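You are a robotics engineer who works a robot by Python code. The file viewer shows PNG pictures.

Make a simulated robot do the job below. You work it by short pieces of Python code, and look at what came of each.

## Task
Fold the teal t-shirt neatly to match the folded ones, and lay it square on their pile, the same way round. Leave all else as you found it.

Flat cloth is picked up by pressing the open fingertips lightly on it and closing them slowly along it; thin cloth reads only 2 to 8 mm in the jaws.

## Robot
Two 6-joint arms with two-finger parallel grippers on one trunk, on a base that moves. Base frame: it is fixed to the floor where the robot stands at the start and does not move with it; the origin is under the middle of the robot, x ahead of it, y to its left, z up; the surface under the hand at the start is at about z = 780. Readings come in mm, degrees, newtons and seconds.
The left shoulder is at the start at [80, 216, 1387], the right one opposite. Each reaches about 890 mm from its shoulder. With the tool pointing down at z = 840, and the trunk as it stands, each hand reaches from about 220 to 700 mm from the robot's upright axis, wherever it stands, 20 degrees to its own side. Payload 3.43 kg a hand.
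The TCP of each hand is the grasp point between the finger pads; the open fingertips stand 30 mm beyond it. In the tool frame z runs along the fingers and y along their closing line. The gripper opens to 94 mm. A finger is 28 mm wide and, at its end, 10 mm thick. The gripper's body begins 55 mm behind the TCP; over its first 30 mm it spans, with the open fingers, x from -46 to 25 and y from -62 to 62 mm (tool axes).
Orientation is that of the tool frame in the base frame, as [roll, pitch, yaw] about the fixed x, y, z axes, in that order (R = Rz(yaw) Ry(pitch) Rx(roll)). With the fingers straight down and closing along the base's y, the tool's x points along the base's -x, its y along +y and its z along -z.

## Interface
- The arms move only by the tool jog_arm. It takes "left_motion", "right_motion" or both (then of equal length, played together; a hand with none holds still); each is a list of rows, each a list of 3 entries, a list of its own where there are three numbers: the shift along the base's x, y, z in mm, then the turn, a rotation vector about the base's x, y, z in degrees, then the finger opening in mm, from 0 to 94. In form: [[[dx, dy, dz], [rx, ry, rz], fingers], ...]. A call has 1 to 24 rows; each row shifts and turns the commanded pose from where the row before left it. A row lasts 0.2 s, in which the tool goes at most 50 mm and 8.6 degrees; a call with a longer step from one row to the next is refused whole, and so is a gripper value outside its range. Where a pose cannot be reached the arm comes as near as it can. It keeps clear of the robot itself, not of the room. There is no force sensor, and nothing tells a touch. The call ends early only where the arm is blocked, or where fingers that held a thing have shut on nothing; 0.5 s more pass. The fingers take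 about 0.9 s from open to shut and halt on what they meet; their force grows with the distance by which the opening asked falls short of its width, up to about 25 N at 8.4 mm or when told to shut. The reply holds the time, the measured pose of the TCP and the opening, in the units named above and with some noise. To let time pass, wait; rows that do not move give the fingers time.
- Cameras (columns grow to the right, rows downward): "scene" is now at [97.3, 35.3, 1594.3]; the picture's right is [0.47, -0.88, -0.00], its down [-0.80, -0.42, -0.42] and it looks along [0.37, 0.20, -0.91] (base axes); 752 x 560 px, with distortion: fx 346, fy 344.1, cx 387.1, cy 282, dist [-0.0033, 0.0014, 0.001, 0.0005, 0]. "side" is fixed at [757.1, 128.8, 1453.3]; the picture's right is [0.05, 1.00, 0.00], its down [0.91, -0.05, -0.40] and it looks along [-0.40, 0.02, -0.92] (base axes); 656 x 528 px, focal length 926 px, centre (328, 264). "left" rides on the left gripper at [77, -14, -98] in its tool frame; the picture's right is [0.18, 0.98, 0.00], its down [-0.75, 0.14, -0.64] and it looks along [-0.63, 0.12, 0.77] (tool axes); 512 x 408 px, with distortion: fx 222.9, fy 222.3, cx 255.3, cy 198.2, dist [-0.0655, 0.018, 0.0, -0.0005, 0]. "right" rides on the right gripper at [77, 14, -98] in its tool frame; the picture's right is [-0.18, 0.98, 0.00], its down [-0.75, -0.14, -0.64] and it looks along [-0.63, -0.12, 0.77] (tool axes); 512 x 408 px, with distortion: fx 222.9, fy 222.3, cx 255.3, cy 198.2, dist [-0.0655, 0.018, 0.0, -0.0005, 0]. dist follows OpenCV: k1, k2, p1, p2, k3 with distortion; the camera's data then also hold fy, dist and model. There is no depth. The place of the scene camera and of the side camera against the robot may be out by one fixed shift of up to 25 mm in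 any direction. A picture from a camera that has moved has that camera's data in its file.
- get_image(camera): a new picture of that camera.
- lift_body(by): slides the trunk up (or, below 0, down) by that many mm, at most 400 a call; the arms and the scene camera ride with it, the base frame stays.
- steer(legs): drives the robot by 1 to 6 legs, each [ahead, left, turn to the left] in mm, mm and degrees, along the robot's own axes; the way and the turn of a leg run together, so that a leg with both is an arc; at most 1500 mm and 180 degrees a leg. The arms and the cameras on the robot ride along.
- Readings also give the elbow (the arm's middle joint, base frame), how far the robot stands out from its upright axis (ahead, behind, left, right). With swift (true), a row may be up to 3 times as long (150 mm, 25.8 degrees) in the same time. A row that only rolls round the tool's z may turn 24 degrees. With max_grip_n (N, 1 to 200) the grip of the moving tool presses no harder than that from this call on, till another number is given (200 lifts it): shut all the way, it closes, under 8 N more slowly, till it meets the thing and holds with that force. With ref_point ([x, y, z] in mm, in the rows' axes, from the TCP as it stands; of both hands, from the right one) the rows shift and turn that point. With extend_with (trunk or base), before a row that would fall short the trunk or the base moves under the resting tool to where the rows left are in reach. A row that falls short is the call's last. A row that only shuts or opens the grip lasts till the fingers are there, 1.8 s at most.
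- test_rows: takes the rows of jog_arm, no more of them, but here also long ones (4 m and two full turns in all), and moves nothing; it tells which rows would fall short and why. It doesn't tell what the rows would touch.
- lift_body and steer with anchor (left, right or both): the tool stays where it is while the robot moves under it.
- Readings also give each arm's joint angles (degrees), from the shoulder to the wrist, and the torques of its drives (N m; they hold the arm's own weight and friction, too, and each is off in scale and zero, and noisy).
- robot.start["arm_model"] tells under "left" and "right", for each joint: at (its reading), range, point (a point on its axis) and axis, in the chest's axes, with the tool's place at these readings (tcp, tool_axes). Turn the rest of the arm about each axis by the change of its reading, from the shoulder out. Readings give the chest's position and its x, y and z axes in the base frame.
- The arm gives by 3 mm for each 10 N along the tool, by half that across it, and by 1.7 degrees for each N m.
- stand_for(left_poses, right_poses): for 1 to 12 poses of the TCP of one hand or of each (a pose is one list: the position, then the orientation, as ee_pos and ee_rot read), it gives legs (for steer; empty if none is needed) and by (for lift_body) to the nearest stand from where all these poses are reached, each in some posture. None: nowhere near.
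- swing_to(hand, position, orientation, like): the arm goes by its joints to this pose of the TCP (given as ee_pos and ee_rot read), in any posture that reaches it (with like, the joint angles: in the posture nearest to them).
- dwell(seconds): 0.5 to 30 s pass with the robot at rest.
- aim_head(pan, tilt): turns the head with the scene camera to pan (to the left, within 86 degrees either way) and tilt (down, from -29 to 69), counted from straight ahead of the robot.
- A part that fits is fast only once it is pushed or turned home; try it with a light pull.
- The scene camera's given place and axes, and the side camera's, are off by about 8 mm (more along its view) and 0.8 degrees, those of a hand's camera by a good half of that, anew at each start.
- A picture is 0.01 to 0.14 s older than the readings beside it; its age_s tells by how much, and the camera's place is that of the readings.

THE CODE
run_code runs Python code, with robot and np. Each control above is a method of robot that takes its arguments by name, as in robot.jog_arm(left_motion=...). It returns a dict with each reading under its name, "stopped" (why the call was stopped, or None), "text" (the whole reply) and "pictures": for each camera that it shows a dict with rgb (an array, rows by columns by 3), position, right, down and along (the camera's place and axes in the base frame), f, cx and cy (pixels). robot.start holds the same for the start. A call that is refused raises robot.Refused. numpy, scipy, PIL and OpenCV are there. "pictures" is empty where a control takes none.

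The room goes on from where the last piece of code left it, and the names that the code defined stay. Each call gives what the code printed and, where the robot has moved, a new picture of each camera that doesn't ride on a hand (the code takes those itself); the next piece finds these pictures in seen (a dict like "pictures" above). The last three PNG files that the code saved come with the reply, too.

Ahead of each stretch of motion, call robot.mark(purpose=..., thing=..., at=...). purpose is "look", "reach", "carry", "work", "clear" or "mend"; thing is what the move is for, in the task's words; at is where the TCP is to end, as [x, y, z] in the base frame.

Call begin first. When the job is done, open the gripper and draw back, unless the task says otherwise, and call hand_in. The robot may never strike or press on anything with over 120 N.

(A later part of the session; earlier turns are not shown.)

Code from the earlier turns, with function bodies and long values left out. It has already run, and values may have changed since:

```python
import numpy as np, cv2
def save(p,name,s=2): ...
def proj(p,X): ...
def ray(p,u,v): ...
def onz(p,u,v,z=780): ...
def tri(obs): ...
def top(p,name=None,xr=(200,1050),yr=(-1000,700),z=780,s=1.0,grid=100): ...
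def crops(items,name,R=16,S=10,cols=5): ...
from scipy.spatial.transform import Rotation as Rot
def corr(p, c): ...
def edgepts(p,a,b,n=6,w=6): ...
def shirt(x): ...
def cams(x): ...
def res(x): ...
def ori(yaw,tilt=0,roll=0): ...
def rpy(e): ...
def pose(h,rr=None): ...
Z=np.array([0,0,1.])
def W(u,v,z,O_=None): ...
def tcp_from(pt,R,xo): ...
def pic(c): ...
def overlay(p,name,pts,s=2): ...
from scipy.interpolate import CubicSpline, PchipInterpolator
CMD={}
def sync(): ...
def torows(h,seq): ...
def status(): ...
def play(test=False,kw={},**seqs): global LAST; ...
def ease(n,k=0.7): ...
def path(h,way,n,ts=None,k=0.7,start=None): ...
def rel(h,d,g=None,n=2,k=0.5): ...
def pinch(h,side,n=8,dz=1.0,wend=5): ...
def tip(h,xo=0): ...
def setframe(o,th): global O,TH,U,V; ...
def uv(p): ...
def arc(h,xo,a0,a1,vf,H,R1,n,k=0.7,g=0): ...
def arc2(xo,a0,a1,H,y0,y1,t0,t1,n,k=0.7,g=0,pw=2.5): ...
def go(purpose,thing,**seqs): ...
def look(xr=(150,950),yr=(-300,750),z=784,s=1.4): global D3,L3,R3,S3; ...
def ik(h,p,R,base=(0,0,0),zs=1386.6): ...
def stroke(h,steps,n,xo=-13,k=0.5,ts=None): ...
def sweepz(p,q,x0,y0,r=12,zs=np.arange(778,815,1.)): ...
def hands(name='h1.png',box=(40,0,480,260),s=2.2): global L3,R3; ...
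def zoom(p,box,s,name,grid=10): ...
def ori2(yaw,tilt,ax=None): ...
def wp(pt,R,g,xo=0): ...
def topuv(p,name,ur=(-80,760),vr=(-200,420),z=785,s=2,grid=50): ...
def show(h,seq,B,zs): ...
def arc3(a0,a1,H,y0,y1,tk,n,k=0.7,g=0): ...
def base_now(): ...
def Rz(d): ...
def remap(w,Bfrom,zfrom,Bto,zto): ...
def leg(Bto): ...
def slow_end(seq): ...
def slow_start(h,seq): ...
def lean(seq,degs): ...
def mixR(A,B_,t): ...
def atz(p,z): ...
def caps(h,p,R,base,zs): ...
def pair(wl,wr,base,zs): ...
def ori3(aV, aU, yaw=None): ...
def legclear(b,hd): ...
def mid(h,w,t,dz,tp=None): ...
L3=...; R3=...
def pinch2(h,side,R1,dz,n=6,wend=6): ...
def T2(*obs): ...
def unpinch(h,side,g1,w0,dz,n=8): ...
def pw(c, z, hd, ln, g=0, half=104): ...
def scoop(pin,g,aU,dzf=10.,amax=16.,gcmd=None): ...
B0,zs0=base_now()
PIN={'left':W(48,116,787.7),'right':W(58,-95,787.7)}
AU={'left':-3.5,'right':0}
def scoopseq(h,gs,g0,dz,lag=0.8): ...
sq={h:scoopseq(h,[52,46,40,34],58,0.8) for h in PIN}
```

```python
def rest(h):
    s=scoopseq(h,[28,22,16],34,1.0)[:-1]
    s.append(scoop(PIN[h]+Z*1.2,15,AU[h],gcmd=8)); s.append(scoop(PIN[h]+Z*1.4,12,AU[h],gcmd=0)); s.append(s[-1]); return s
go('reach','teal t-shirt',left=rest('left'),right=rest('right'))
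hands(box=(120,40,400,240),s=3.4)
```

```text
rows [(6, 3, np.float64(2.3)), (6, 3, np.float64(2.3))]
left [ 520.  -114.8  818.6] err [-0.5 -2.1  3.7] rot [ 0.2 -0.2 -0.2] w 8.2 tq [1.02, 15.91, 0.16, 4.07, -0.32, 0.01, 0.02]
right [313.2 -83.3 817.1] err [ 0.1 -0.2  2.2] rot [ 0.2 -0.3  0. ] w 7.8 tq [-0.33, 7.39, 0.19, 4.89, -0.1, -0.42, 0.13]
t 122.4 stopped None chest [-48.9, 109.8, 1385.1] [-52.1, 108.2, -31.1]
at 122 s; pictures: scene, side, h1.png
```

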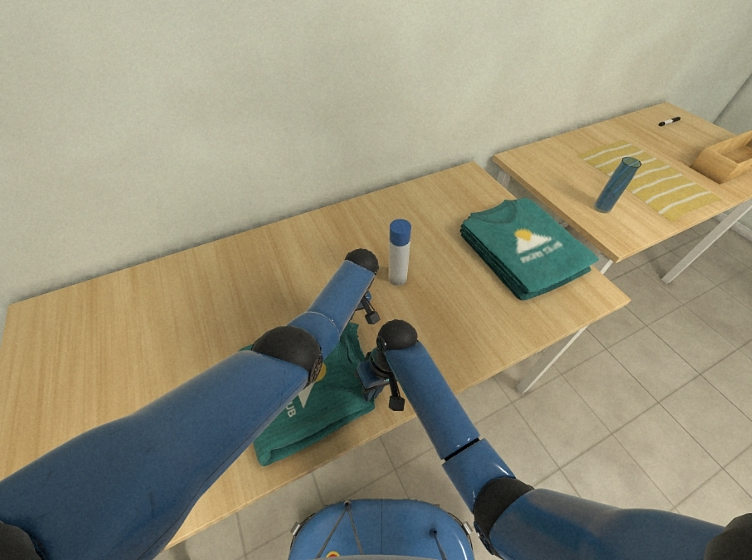

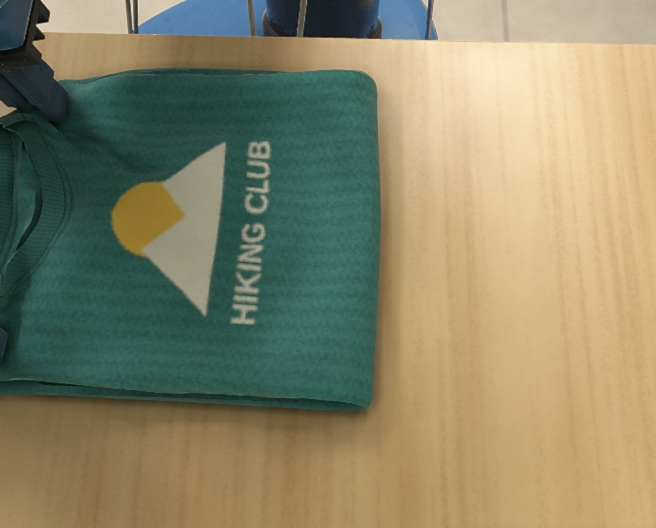

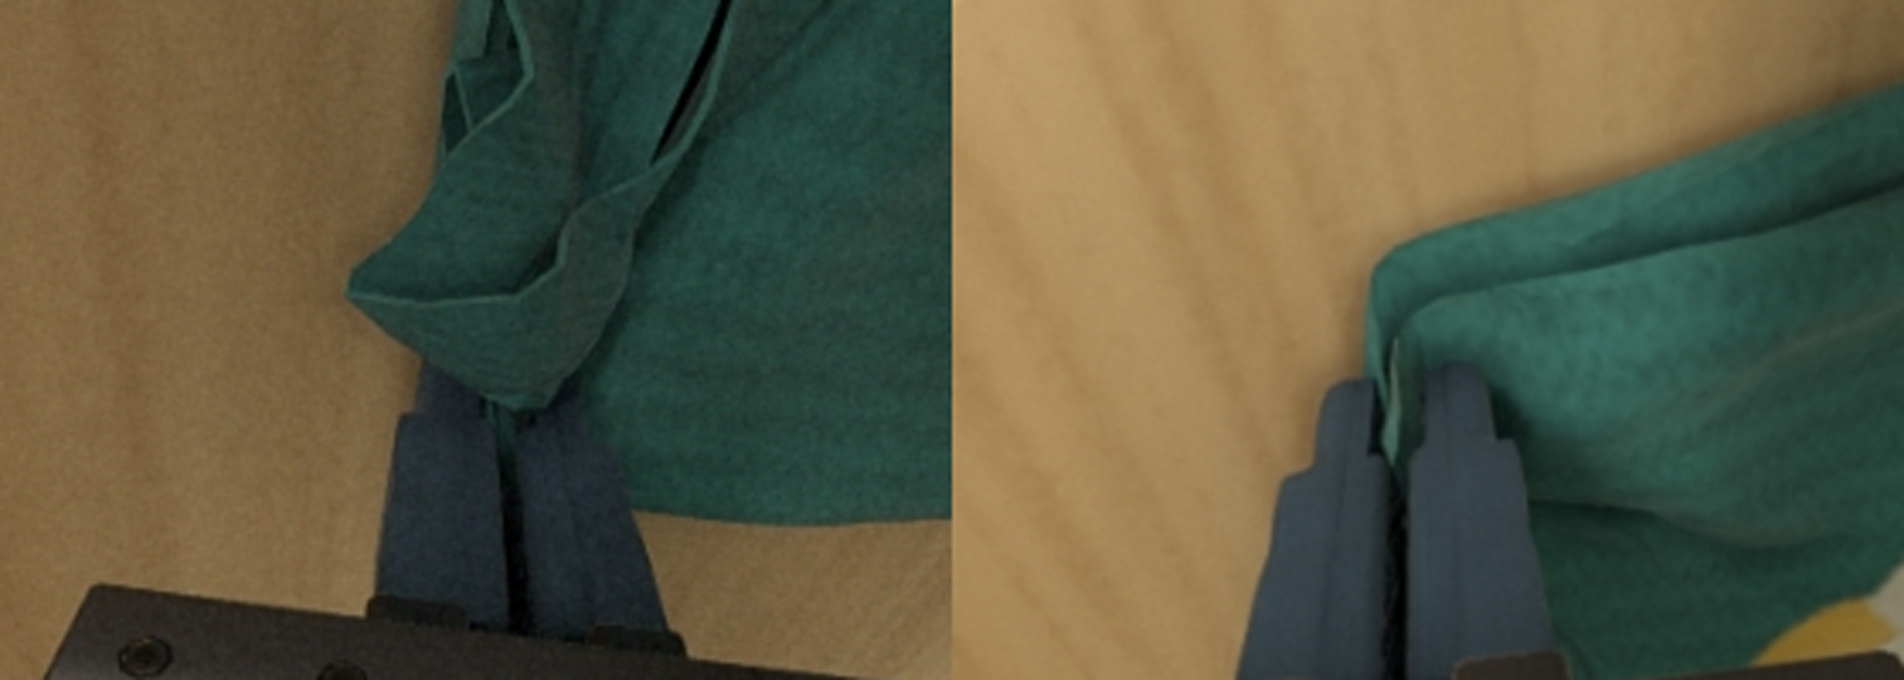

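```python
robot.mark(purpose='carry',thing='teal t-shirt',at=[float(a) for a in CMD['left'][0]+Z*120])
LAST=robot.lift_body(by=120); 
for h in CMD: CMD[h][2]=0
sync(); status(); hands(box=(0,0,512,300),s=1.9)
```

```text
left [ 520.8 -112.8  934.5] err [0. 0. 0.] rot [0. 0. 0.] w 6.6 tq [-0.02, 19.54, 0.03, 6.24, -0.29, -0.18, -0.03]
right [313.7 -83.6 934. ] err [0. 0. 0.] rot [0. 0. 0.] w 7.0 tq [-0.09, 10.89, 0.86, 7.67, 0.38, -0.27, 0.17]
t 124.5 stopped None chest [-47.0, 109.3, 1505.1] [-52.1, 108.2, -31.1]
at 125 s; pictures: scene, side, h1.png
```

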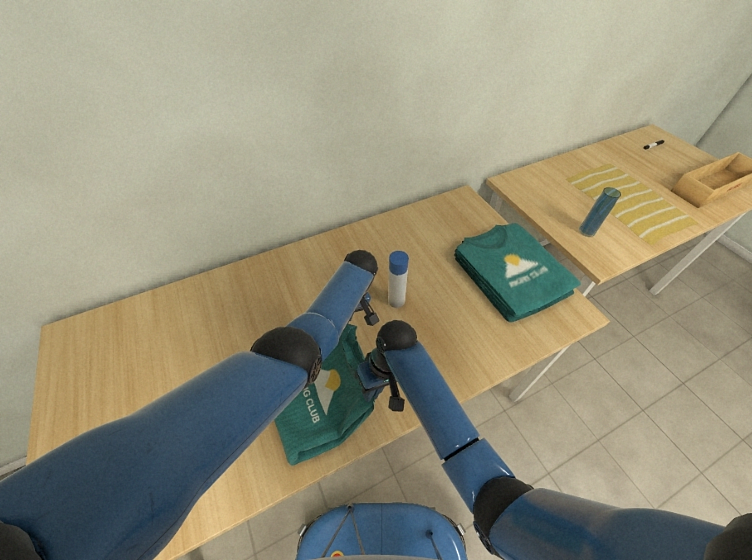

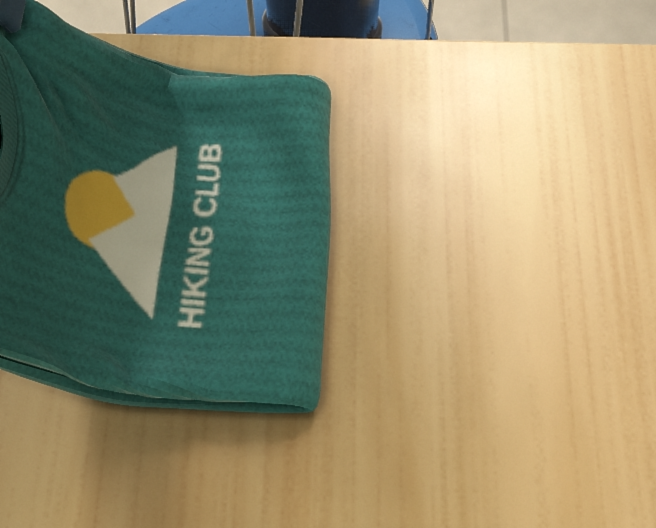

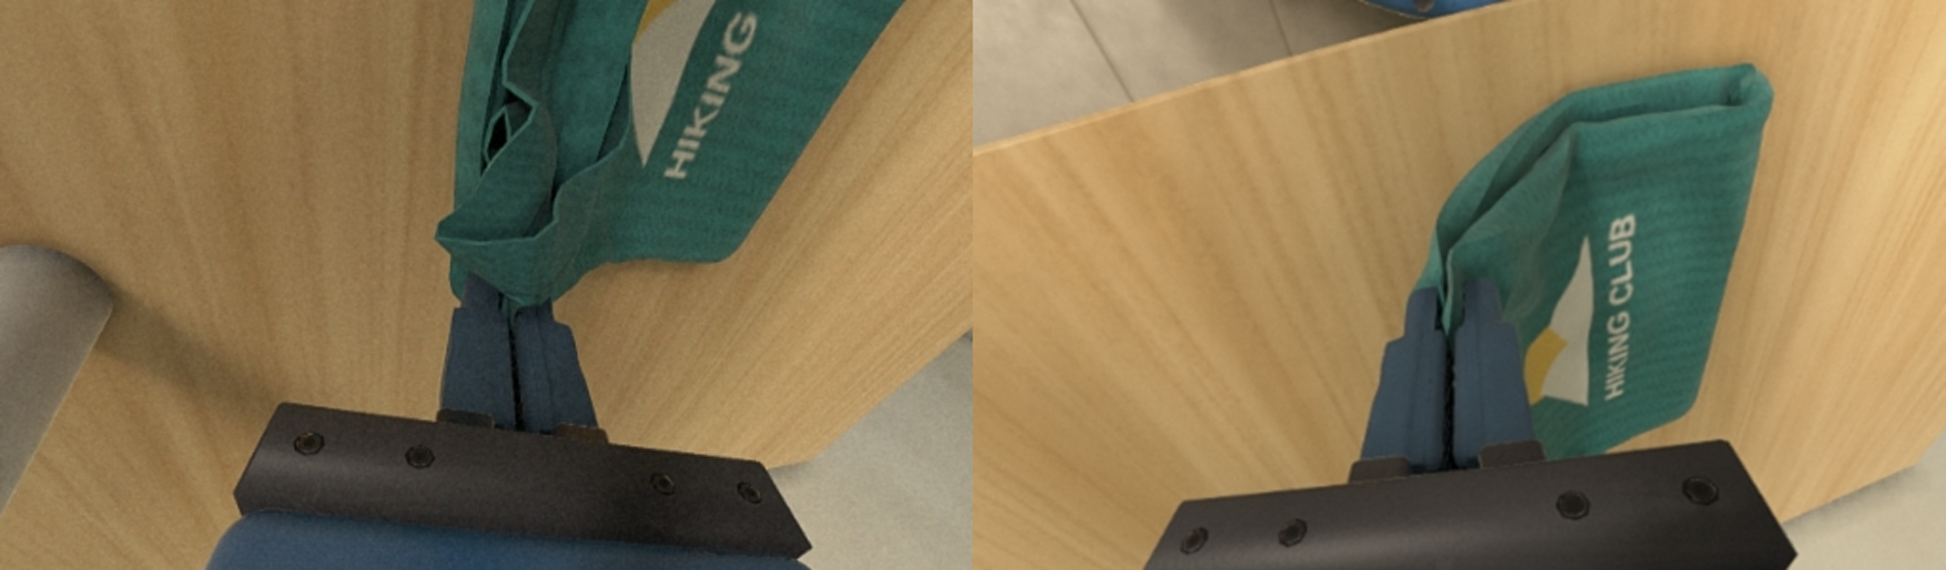

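```python
tl,tr=tip('left'),tip('right'); print(uv(tl),uv(tr),np.linalg.norm(tl-tr))
HALF=105.5
def pw2(c,z,hd,ln,hang=1.,g=0,off=5.):
    f=Rz(hd)@np.array([1.,0,0]); l=Rz(hd)@np.array([0,1.,0])
    R=Rot.from_rotvec(-np.radians(ln)*l).as_matrix()@ori(hd+90)
    c=np.r_[c[:2],z]; o=off*(hang*Z+(1-hang)*f)
    return wp(c+HALF*l+o,R,g),wp(c-HALF*l-o,R,g)
B0,zs0=base_now(); c0=(tl+tr)/2; f0=(Rz(B0[2])@[1,0,0])[:2]
cc=np.array(B0[:2])+410*f0; print(c0,cc)
def pairpath(keys,ts,n,k=0.6):
    keys=np.array(keys,float); P_=PchipInterpolator(ts,keys)(np.clip(ease(n,k),0,1))
    o=[pw2(p[:2],*p[2:6]) for p in P_]; return [a for a,b in o],[b for a,b in o]
keys=[[c0[0],c0[1],c0[2],-95.4,-16,0],[c0[0]+4,c0[1]+4,1030,-95,-2,.8],[c0[0]-15,c0[1],1090,-85,8,1],[350,-100,1108,-58,18,1],[cc[0],cc[1],1110,B0[2],22,1]]
sl,sr=pairpath(keys,[0,.27,.47,.73,1],20)
for a,b in zip(sl,sr):
    m,d,ql,qr=pair(a,b,B0,zs0); print(round(m),round(d),[ql[k] for k in ('D','wp','j5','j7','yaw')],[qr[k] for k in ('D','wp','j5','j7','yaw')])
play(test=True,left=sl,right=sr); print(LAST['left_joint angles'] if 'left_joint angles' in LAST else LAST.keys(), LAST.get('right_joint angles'))
print([ (j['range']) for j in robot.start['arm_model']['left']['joints']] if 'joints' in robot.start['arm_model']['left'] else robot.start['arm_model']['left'])
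```

```text
[ 37.4 116.4 905.7] [ 47.  -94.4 905.2] 211.00715866643398
[418.9 -90.  905.4] [ 303.9 -102.8]
7 46 [671, 86, 11, -43, -16] [538, 95, 15, 4, 29]
20 41 [658, 91, 10, -42, -15] [528, 98, 13, 6, 30]
15 35 [642, 96, 9, -40, -14] [516, 101, 11, 7, 31]
12 32 [625, 100, 7, -39, -14] [504, 105, 9, 9, 32]
9 29 [607, 103, 5, -38, -13] [492, 109, 7, 10, 33]
0 28 [590, 107, 3, -37, -11] [481, 113, 4, 10, 35]
-20 30 [572, 110, 0, -37, -10] [470, 118, 0, 10, 37]
-36 37 [549, 113, -3, -40, -9] [456, 122, -4, 6, 38]
-52 45 [524, 115, -5, -44, -8] [440, 126, -8, 0, 38]
-56 56 [500, 116, -7, -49, -7] [426, 127, -12, -7, 39]
-56 60 [471, 116, -8, -56, -7] [408, 127, -15, -16, 38]
-48 60 [439, 115, -8, -64, -8] [387, 125, -18, -26, 38]
-40 60 [408, 115, -7, -72, -9] [369, 123, -19, -35, 36]
-28 60 [385, 114, -5, -79, -11] [355, 120, -18, -42, 34]
-20 60 [365, 113, -2, -86, -13] [344, 118, -17, -49, 33]
-12 60 [349, 113, 1, -92, -16] [336, 116, -16, -55, 31]
-4 60 [336, 112, 4, -97, -18] [330, 114, -14, -60, 29]
4 60 [327, 112, 6, -102, -21] [326, 112, -12, -64, 27]
0 60 [321, 113, 8, -106, -23] [324, 111, -11, -68, 26]
0 60 [317, 113, 10, -109, -24] [323, 111, -10, -71, 24]
rows [(20, 24, np.float64(7.9)), (20, 23, np.float64(7.9))]
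left hand would fall short: row 10 (row 10: joint 5 at its end (1 is at the shoulder); short by 10.0 mm and 3.0 degrees; another posture of the arm reaches the last pose; with extend_with the robot looks for a place from which the rows are in reach)
right hand would fall short: row 7, 8, 9, 10, 11 (row 7: joint 5 at its end (1 is at the shoulder); short by 13.0 mm and 2.0 degrees; another posture of the arm reaches the last pose; with extend_with the robot looks for a place from which the rows are in reach)
[-17.5, 41.1, 0.0, 32.6, -14.2, -82.5, 46.0] [-27.8, 6.9, 0.0, 86.4, 16.0, -92.7, 2.9]
{'at': [9.68, 1.61, 0.0, 112.37, -0.04, -113.94, -9.74], 'range': [[-107.0, 107.0], [-66.0, 124.0], [0.0, 0.0], [2.0, 147.0], [-164.0, 164.0], [-115.0, 115.0], [-172.0, 172.0]], 'point': [[79.7, 215.6, 102.1], [79.7, 215.6, 0.2], [82.7, 216.1, -108.4], [126.3, 223.5, -361.0], [232.7, 241.7, -353.5], [427.1, 274.8, -265.7], [427.2, 274.9, -335.7]], 'axis': [[-0.0002, 0.0, 1.0], [0.1682, -0.9858, 0.0], [0.0, 0.0, 0.0], [0.1682, -0.9858, 0.0], [-0.9006, -0.1536, -0.4066], [0.1684, -0.9857, -0.0006], [-0.0009, -0.0008, 1.0]], 'slides': [False, False, False, False, False, False, False], 'tcp': [427.3, 275.0, -470.7], 'tool_axes': [[-1.0, 0.0007, -0.0009], [0.0007, 1.0, 0.0008], [0.0009, 0.0008, -1.0]]}
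at 125 s; pictures: scene, side
```

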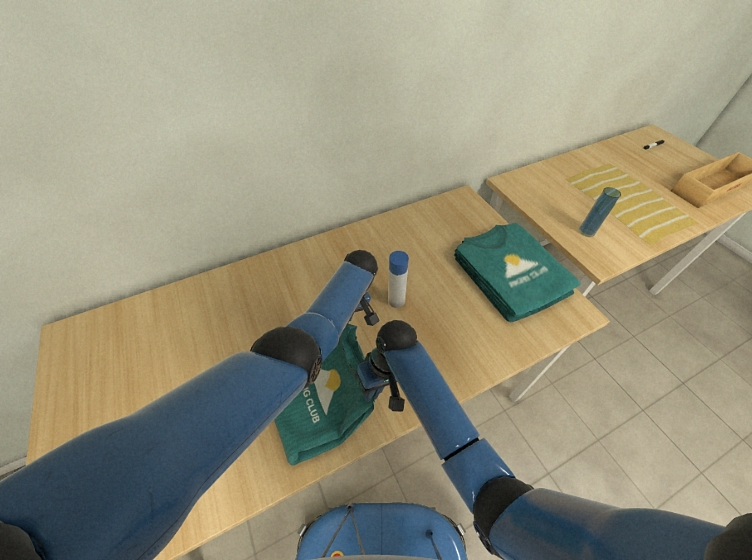

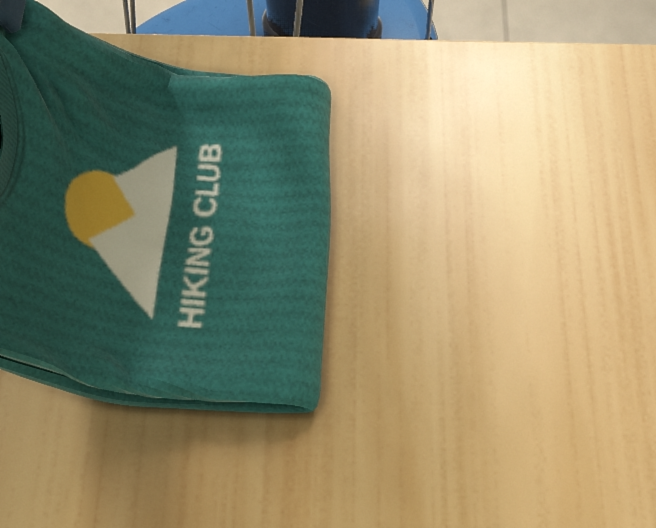

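```python
def pw2(c,z,hd,ln,hang=1.,sd=0.,g=0,off=5.):
    f=Rz(hd)@np.array([1.,0,0]); l=Rz(hd)@np.array([0,1.,0])
    R=Rot.from_rotvec(-np.radians(ln)*l+np.radians(sd)*f).as_matrix()@ori(hd+90)
    c=np.r_[c[:2],z]; o=off*(hang*Z+(1-hang)*f)
    return wp(c+HALF*l+o,R,g),wp(c-HALF*l-o,R,g)
def pairpath(keys,ts,n,k=0.6):
    keys=np.array(keys,float); P_=PchipInterpolator(ts,keys)(np.clip(ease(n,k),0,1))
    o=[pw2(p[:2],*p[2:7]) for p in P_]; return [a for a,b in o],[b for a,b in o]
def chk(sl,sr,B,zs):
    print([(round(m),round(d or 0),ql.get('wp'),qr.get('wp'),ql['D'],qr['D']) for m,d,ql,qr in [pair(a,b,B,zs) for a,b in zip(sl,sr)]])
keys=[[c0[0],c0[1],c0[2],-95.4,-16,0,1.5],[c0[0]+2,c0[1],1010,-93,8,.8,6],[c0[0]-12,c0[1]-4,1068,-82,23,1,8],[362,-100,1098,-57,28,1,4],[cc[0],cc[1],1108,B0[2],28,1,0]]
sl,sr=pairpath(keys,[0,.28,.49,.75,1],21); chk(sl,sr,B0,zs0); play(test=True,left=sl,right=sr)
```

```text
[(12, 46, 86, 93, 666, 534), (21, 41, 89, 95, 651, 524), (16, 36, 92, 97, 633, 513), (12, 32, 94, 100, 613, 502), (10, 30, 96, 102, 592, 491), (10, 30, 97, 105, 571, 481), (9, 29, 98, 108, 550, 472), (8, 34, 98, 111, 527, 461), (0, 42, 98, 113, 501, 448), (0, 52, 98, 113, 476, 432), (0, 58, 98, 113, 455, 416), (4, 58, 98, 112, 433, 399), (8, 58, 99, 111, 410, 382), (16, 58, 99, 109, 388, 366), (20, 59, 100, 108, 370, 353), (24, 59, 101, 107, 354, 342), (28, 59, 102, 106, 340, 333), (32, 59, 103, 105, 328, 326), (36, 60, 104, 104, 319, 320), (36, 60, 104, 103, 312, 316), (32, 60, 105, 103, 308, 314)]
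rows [(21, 21, np.float64(6.3)), (21, 19, np.float64(6.3))]
every row is in reach
at 125 s; pictures: scene, side
```

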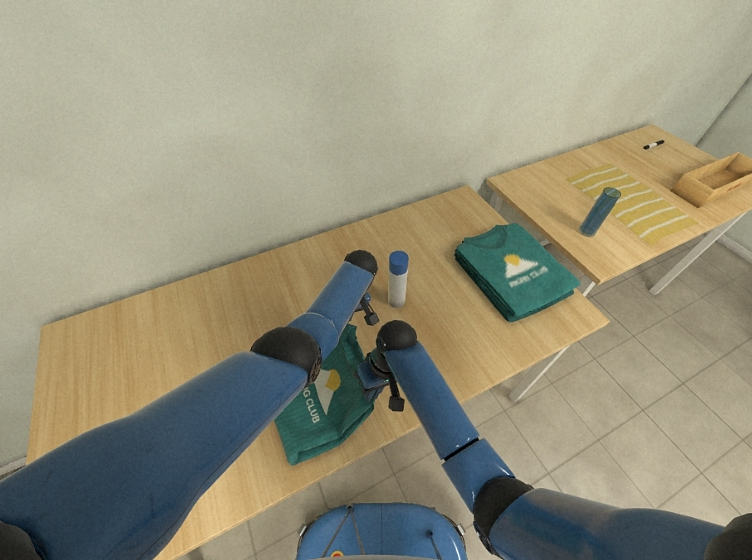

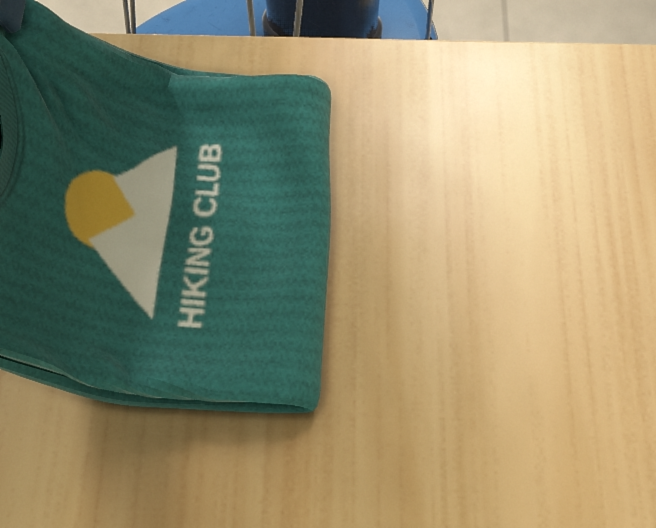

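```python
go('carry','teal t-shirt',left=sl,right=sr); hands(box=(0,0,512,408),s=1.9)
```

```text
rows [(21, 21, np.float64(6.3)), (21, 19, np.float64(6.3))]
left [ 346.2   -5.5 1139.8] err [-0.2 -0.3  0.3] rot [0.  0.  0.2] w 6.6 tq [0.18, 5.6, 0.2, 6.69, -0.3, 0.57, 0.04]
right [ 235.9 -185.1 1129.7] err [-1.4  0.7  0.2] rot [ 0.   0.  -0.2] w 7.0 tq [-0.36, 5.05, 0.31, 7.42, -0.32, 0.49, 0.08]
t 129.2 stopped None chest [-47.6, 109.5, 1505.2] [-52.1, 108.2, -31.1]
at 129 s; pictures: scene, side, h1.png
```

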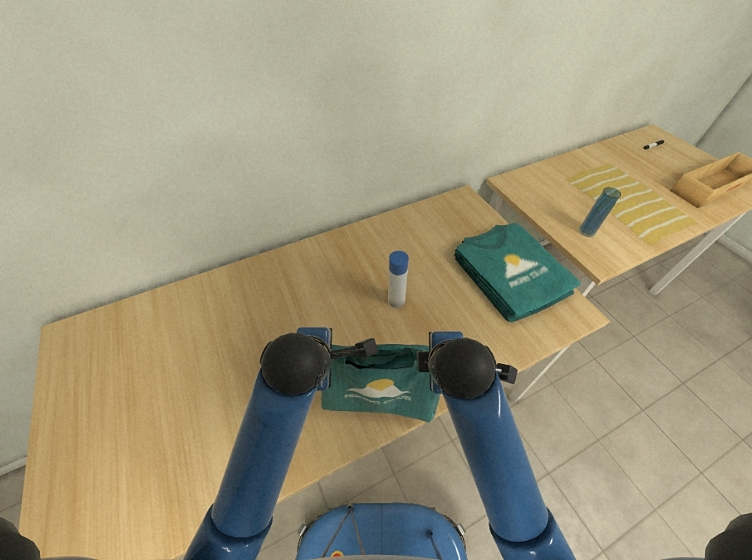

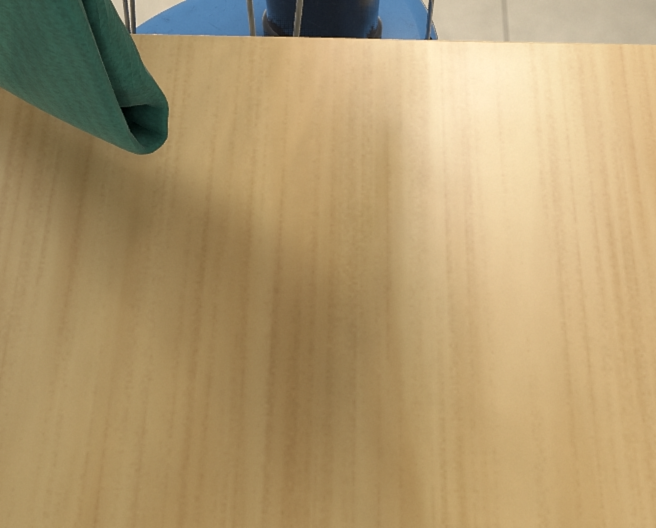

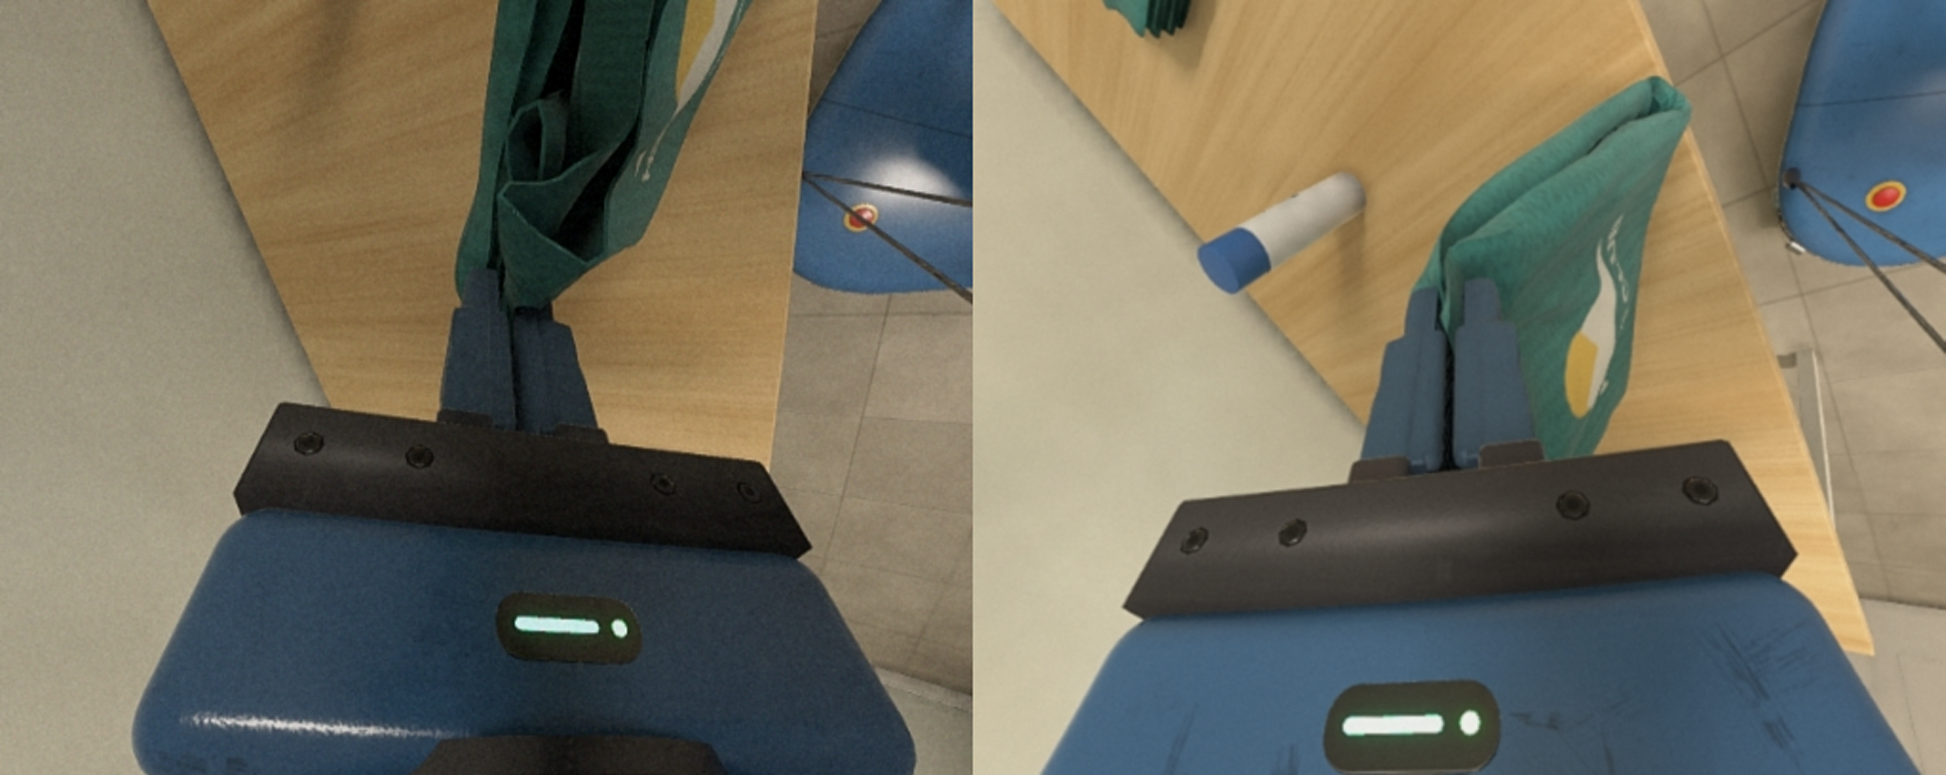

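```python
S=pic('scene');D=pic('side')
zoom(S,(300,320,460,440),7,'a.png'); zoom(S,(440,205,620,345),7,'b.png'); zoom(R3,(260,20,400,160),7,'c.png')
```

```text
at 130 s; pictures: a.png, b.png, c.png
```

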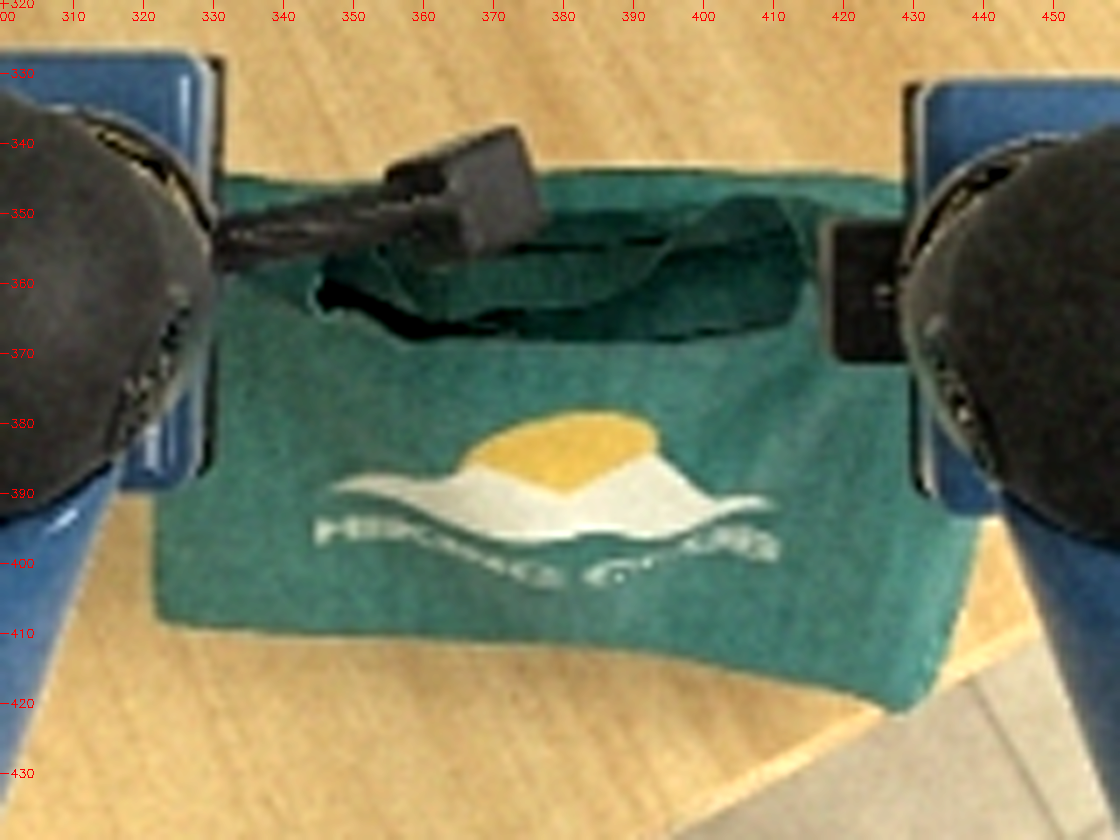

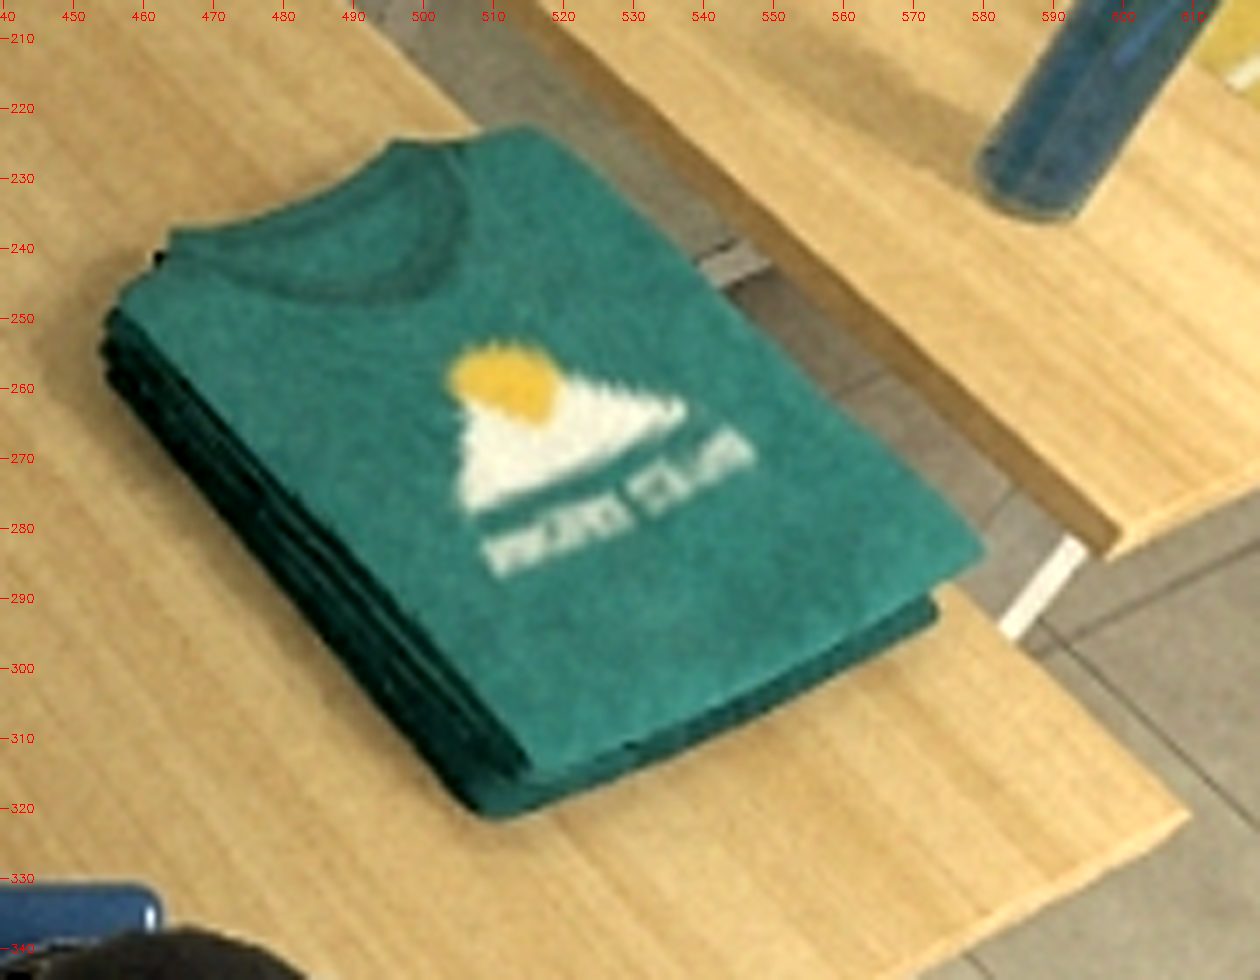

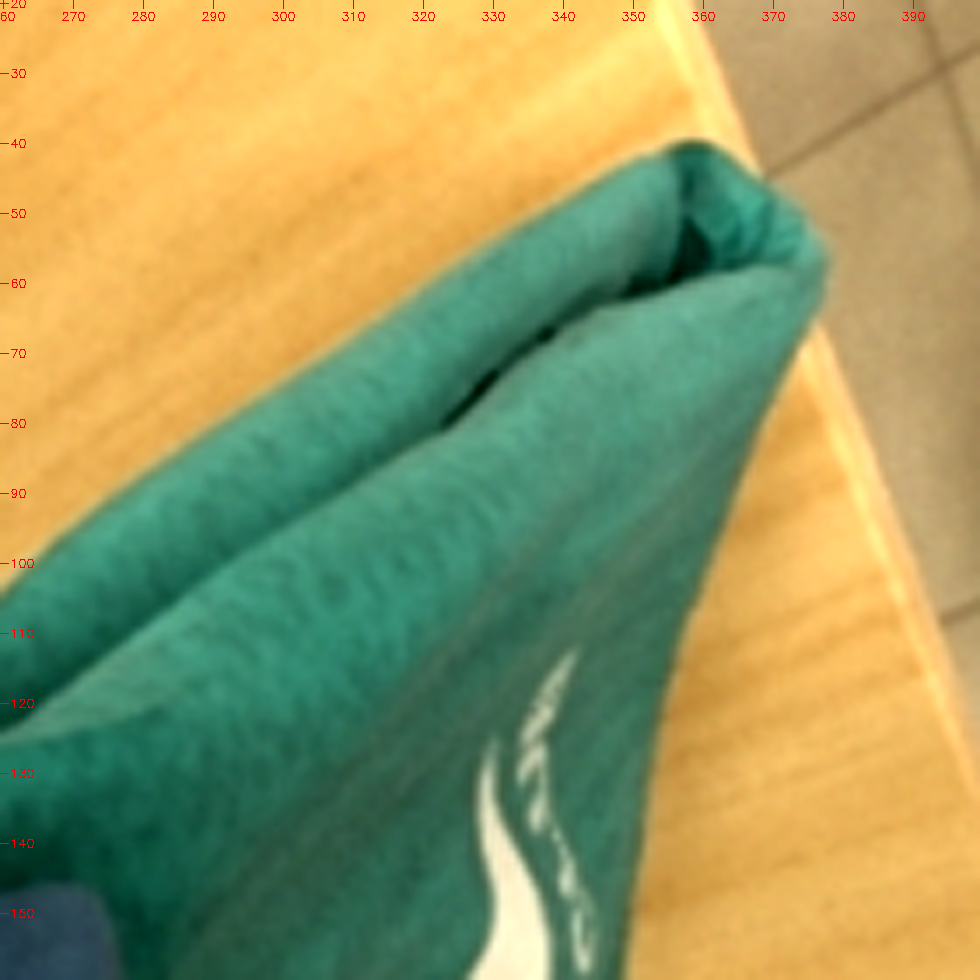

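```python
B0,zs0=base_now()
def rel(X,B=None):
    B=B or base_now()[0]; return Rz(-B[2])@(np.array(X)-[B[0],B[1],0])
X,e=tri([(S,323,408),(D,166,130)]); print('left bottom',X,rel(X),e)
X,e=tri([(S,429,421),(R3,377,57)]); print('right bottom',X,rel(X),e)
print('tips',rel(tip('left')),rel(tip('right')))
for nm,q in dict(nl=(515,314.5),nr=(580,283),fl=(457,248),fr=(515,222.5),cl=(464,237.5),cr=(495.5,224.5),trl=(506,278.5),trr=(537.5,263)).items(): print(nm,onz(S,*q,835),uv(onz(S,*q,835)))
print('table corner',onz(S,609,321,780),'bottom nl',onz(S,509,321.5,783))
top(S,'a.png',xr=(150,750),yr=(-1000,-450),z=835,s=1.8,grid=50);
```

```text
left bottom [367.3  28.8 833.9] [396.8 145.6 833.9] [array([ 0.3, -0.3]), array([ 1.3, -0.2])]
right bottom [ 201.9 -177.7  840.6] [ 362.1 -116.7  840.6] [array([-0.2, -0.2]), array([ 0.5, -0.3])]
tips [ 410.6  105.6 1113. ] [ 410.6 -105.4 1103. ]
nl [ 319.2 -582.5  835. ] [-457.5  -41.9  835. ]
nr [ 298.1 -849.3  835. ] [-725.   -37.8  835. ]
fl [ 625.6 -604.8  835. ] [-450.8  265.2  835. ]
fr [ 616.4 -872.4  835. ] [-718.1  281.3  835. ]
cl [ 653.2 -658.7  835. ] [-501.9  297.8  835. ]
cr [ 645.8 -802.3  835. ] [-645.6  303.9  835. ]
trl [ 436.1 -656.4  835. ] [-520.1   81.4  835. ]
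trr [ 430.5 -794.9  835. ] [-658.5   88.8  835. ]
table corner [ 162.9 -860.1  780. ] bottom nl [ 325.6 -584.5  783. ]
at 130 s; pictures: a.png
```

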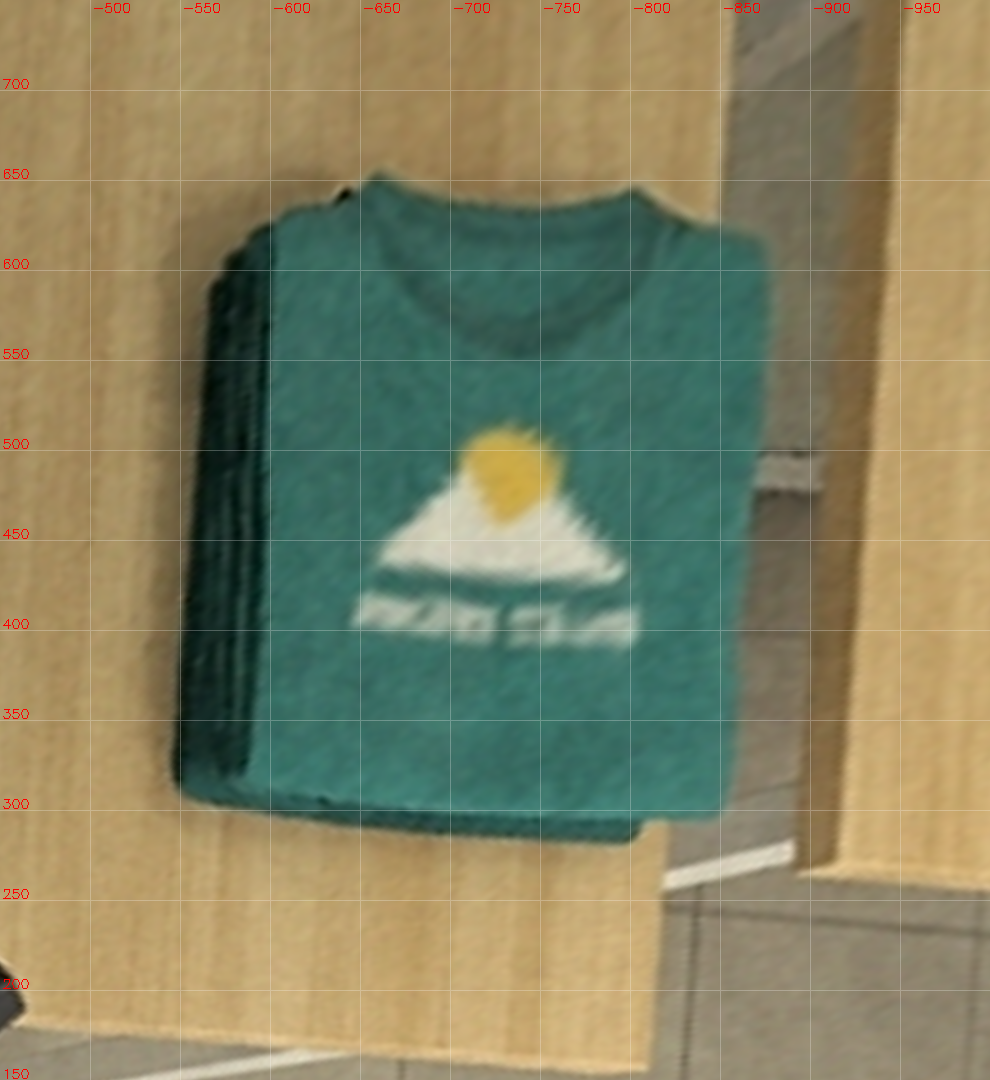

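```python
B1=(-148,-691,-3.5); lg=leg(B1); print(lg, legclear(np.array(B1),B1[2]))
wl=remap(CMD['left'],B0,zs0,B1,zs0)
robot.mark(purpose='carry',thing='teal t-shirt',at=[float(a) for a in wl[0]])
LAST=robot.steer(legs=[lg]); sync(); status(); print(base_now())
S=pic('scene'); zoom(S,(280,170,500,440),4,'a.png'); hands(box=(0,0,512,408),s=1.9)
```

```text
[143.9398778975504, -801.8374628018175, 27.65143690296647] (np.float64(1120.1977814715403), np.float64(-253.98314652868515))
left [ 273.4 -587.4 1140. ] err [0. 0. 0.] rot [0. 0. 0.] w 6.6 tq [0.3, 5.6, 0.07, 6.34, -0.17, 0.67, 0.07]
right [ 268.1 -798.  1130.5] err [0. 0. 0.] rot [0. 0. 0.] w 7.0 tq [0.13, 5.73, 0.44, 7.34, -0.31, 0.35, 0.03]
t 134.9 stopped None chest [-125.0, -684.3, 1505.2] [-123.9, -686.1, -1.3]
((np.float64(-125.0), np.float64(-684.3), np.float64(-1.2090033136848597)), np.float64(1505.2))
at 135 s; pictures: scene, side, a.png, h1.png
```

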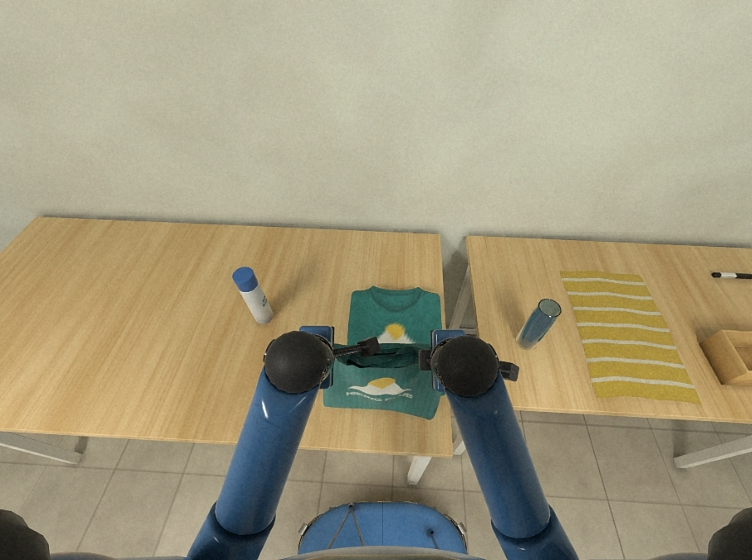

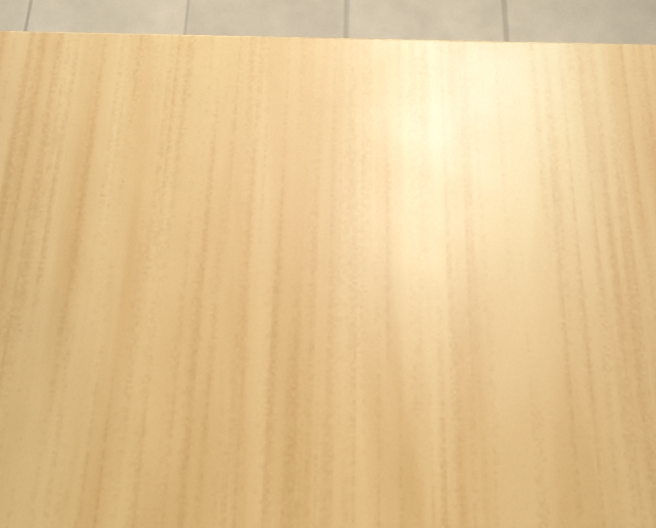

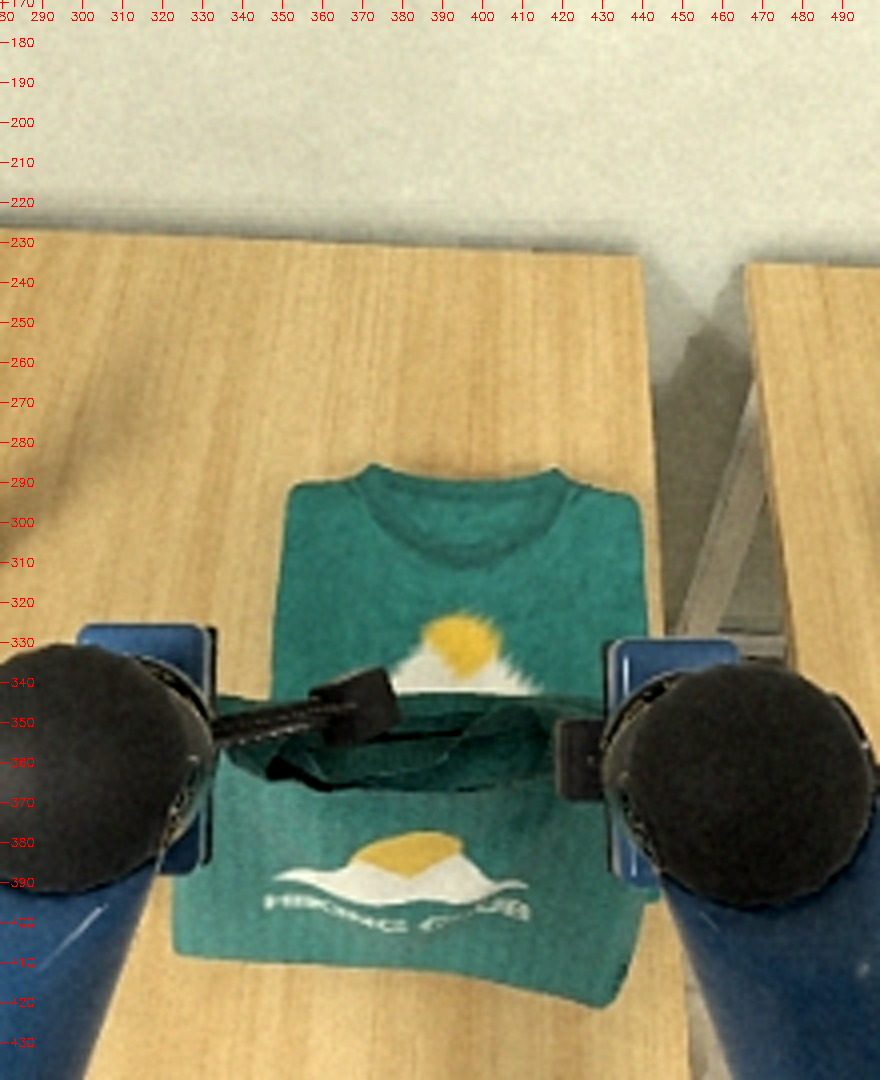

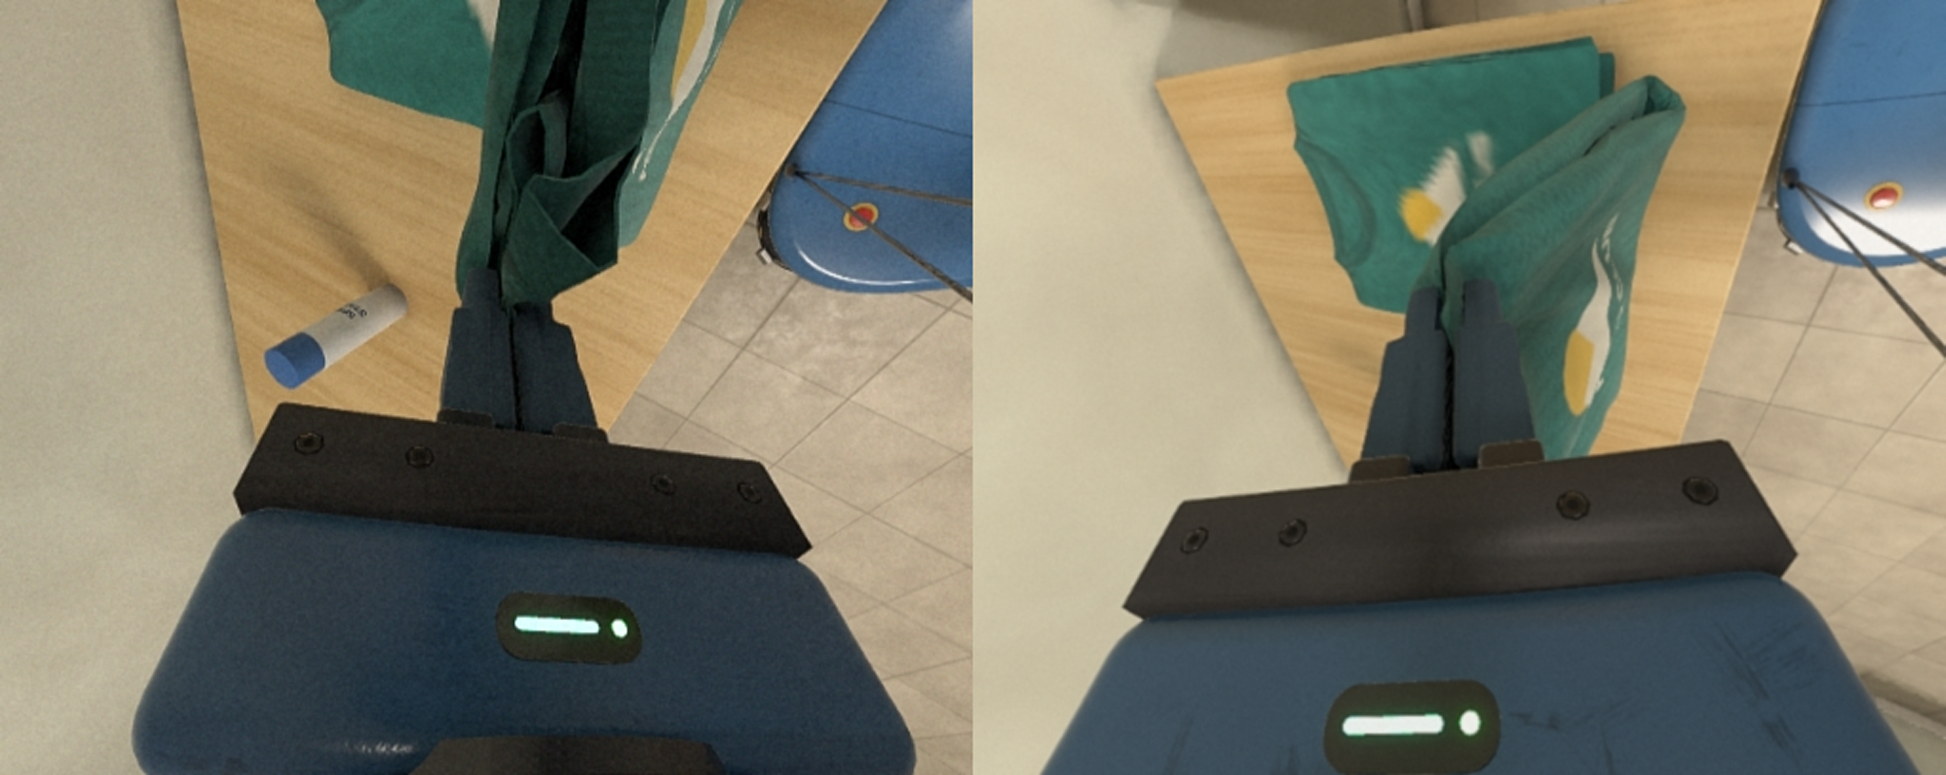

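```python
S1=S; R1_=R3; L1_=L3
zoom(S,(335,270,455,350),9,'a.png'); zoom(R3,(150,10,390,180),6,'b.png'); zoom(L3,(150,0,390,170),6,'c.png')
```

```text
at 135 s; pictures: a.png, b.png, c.png
```

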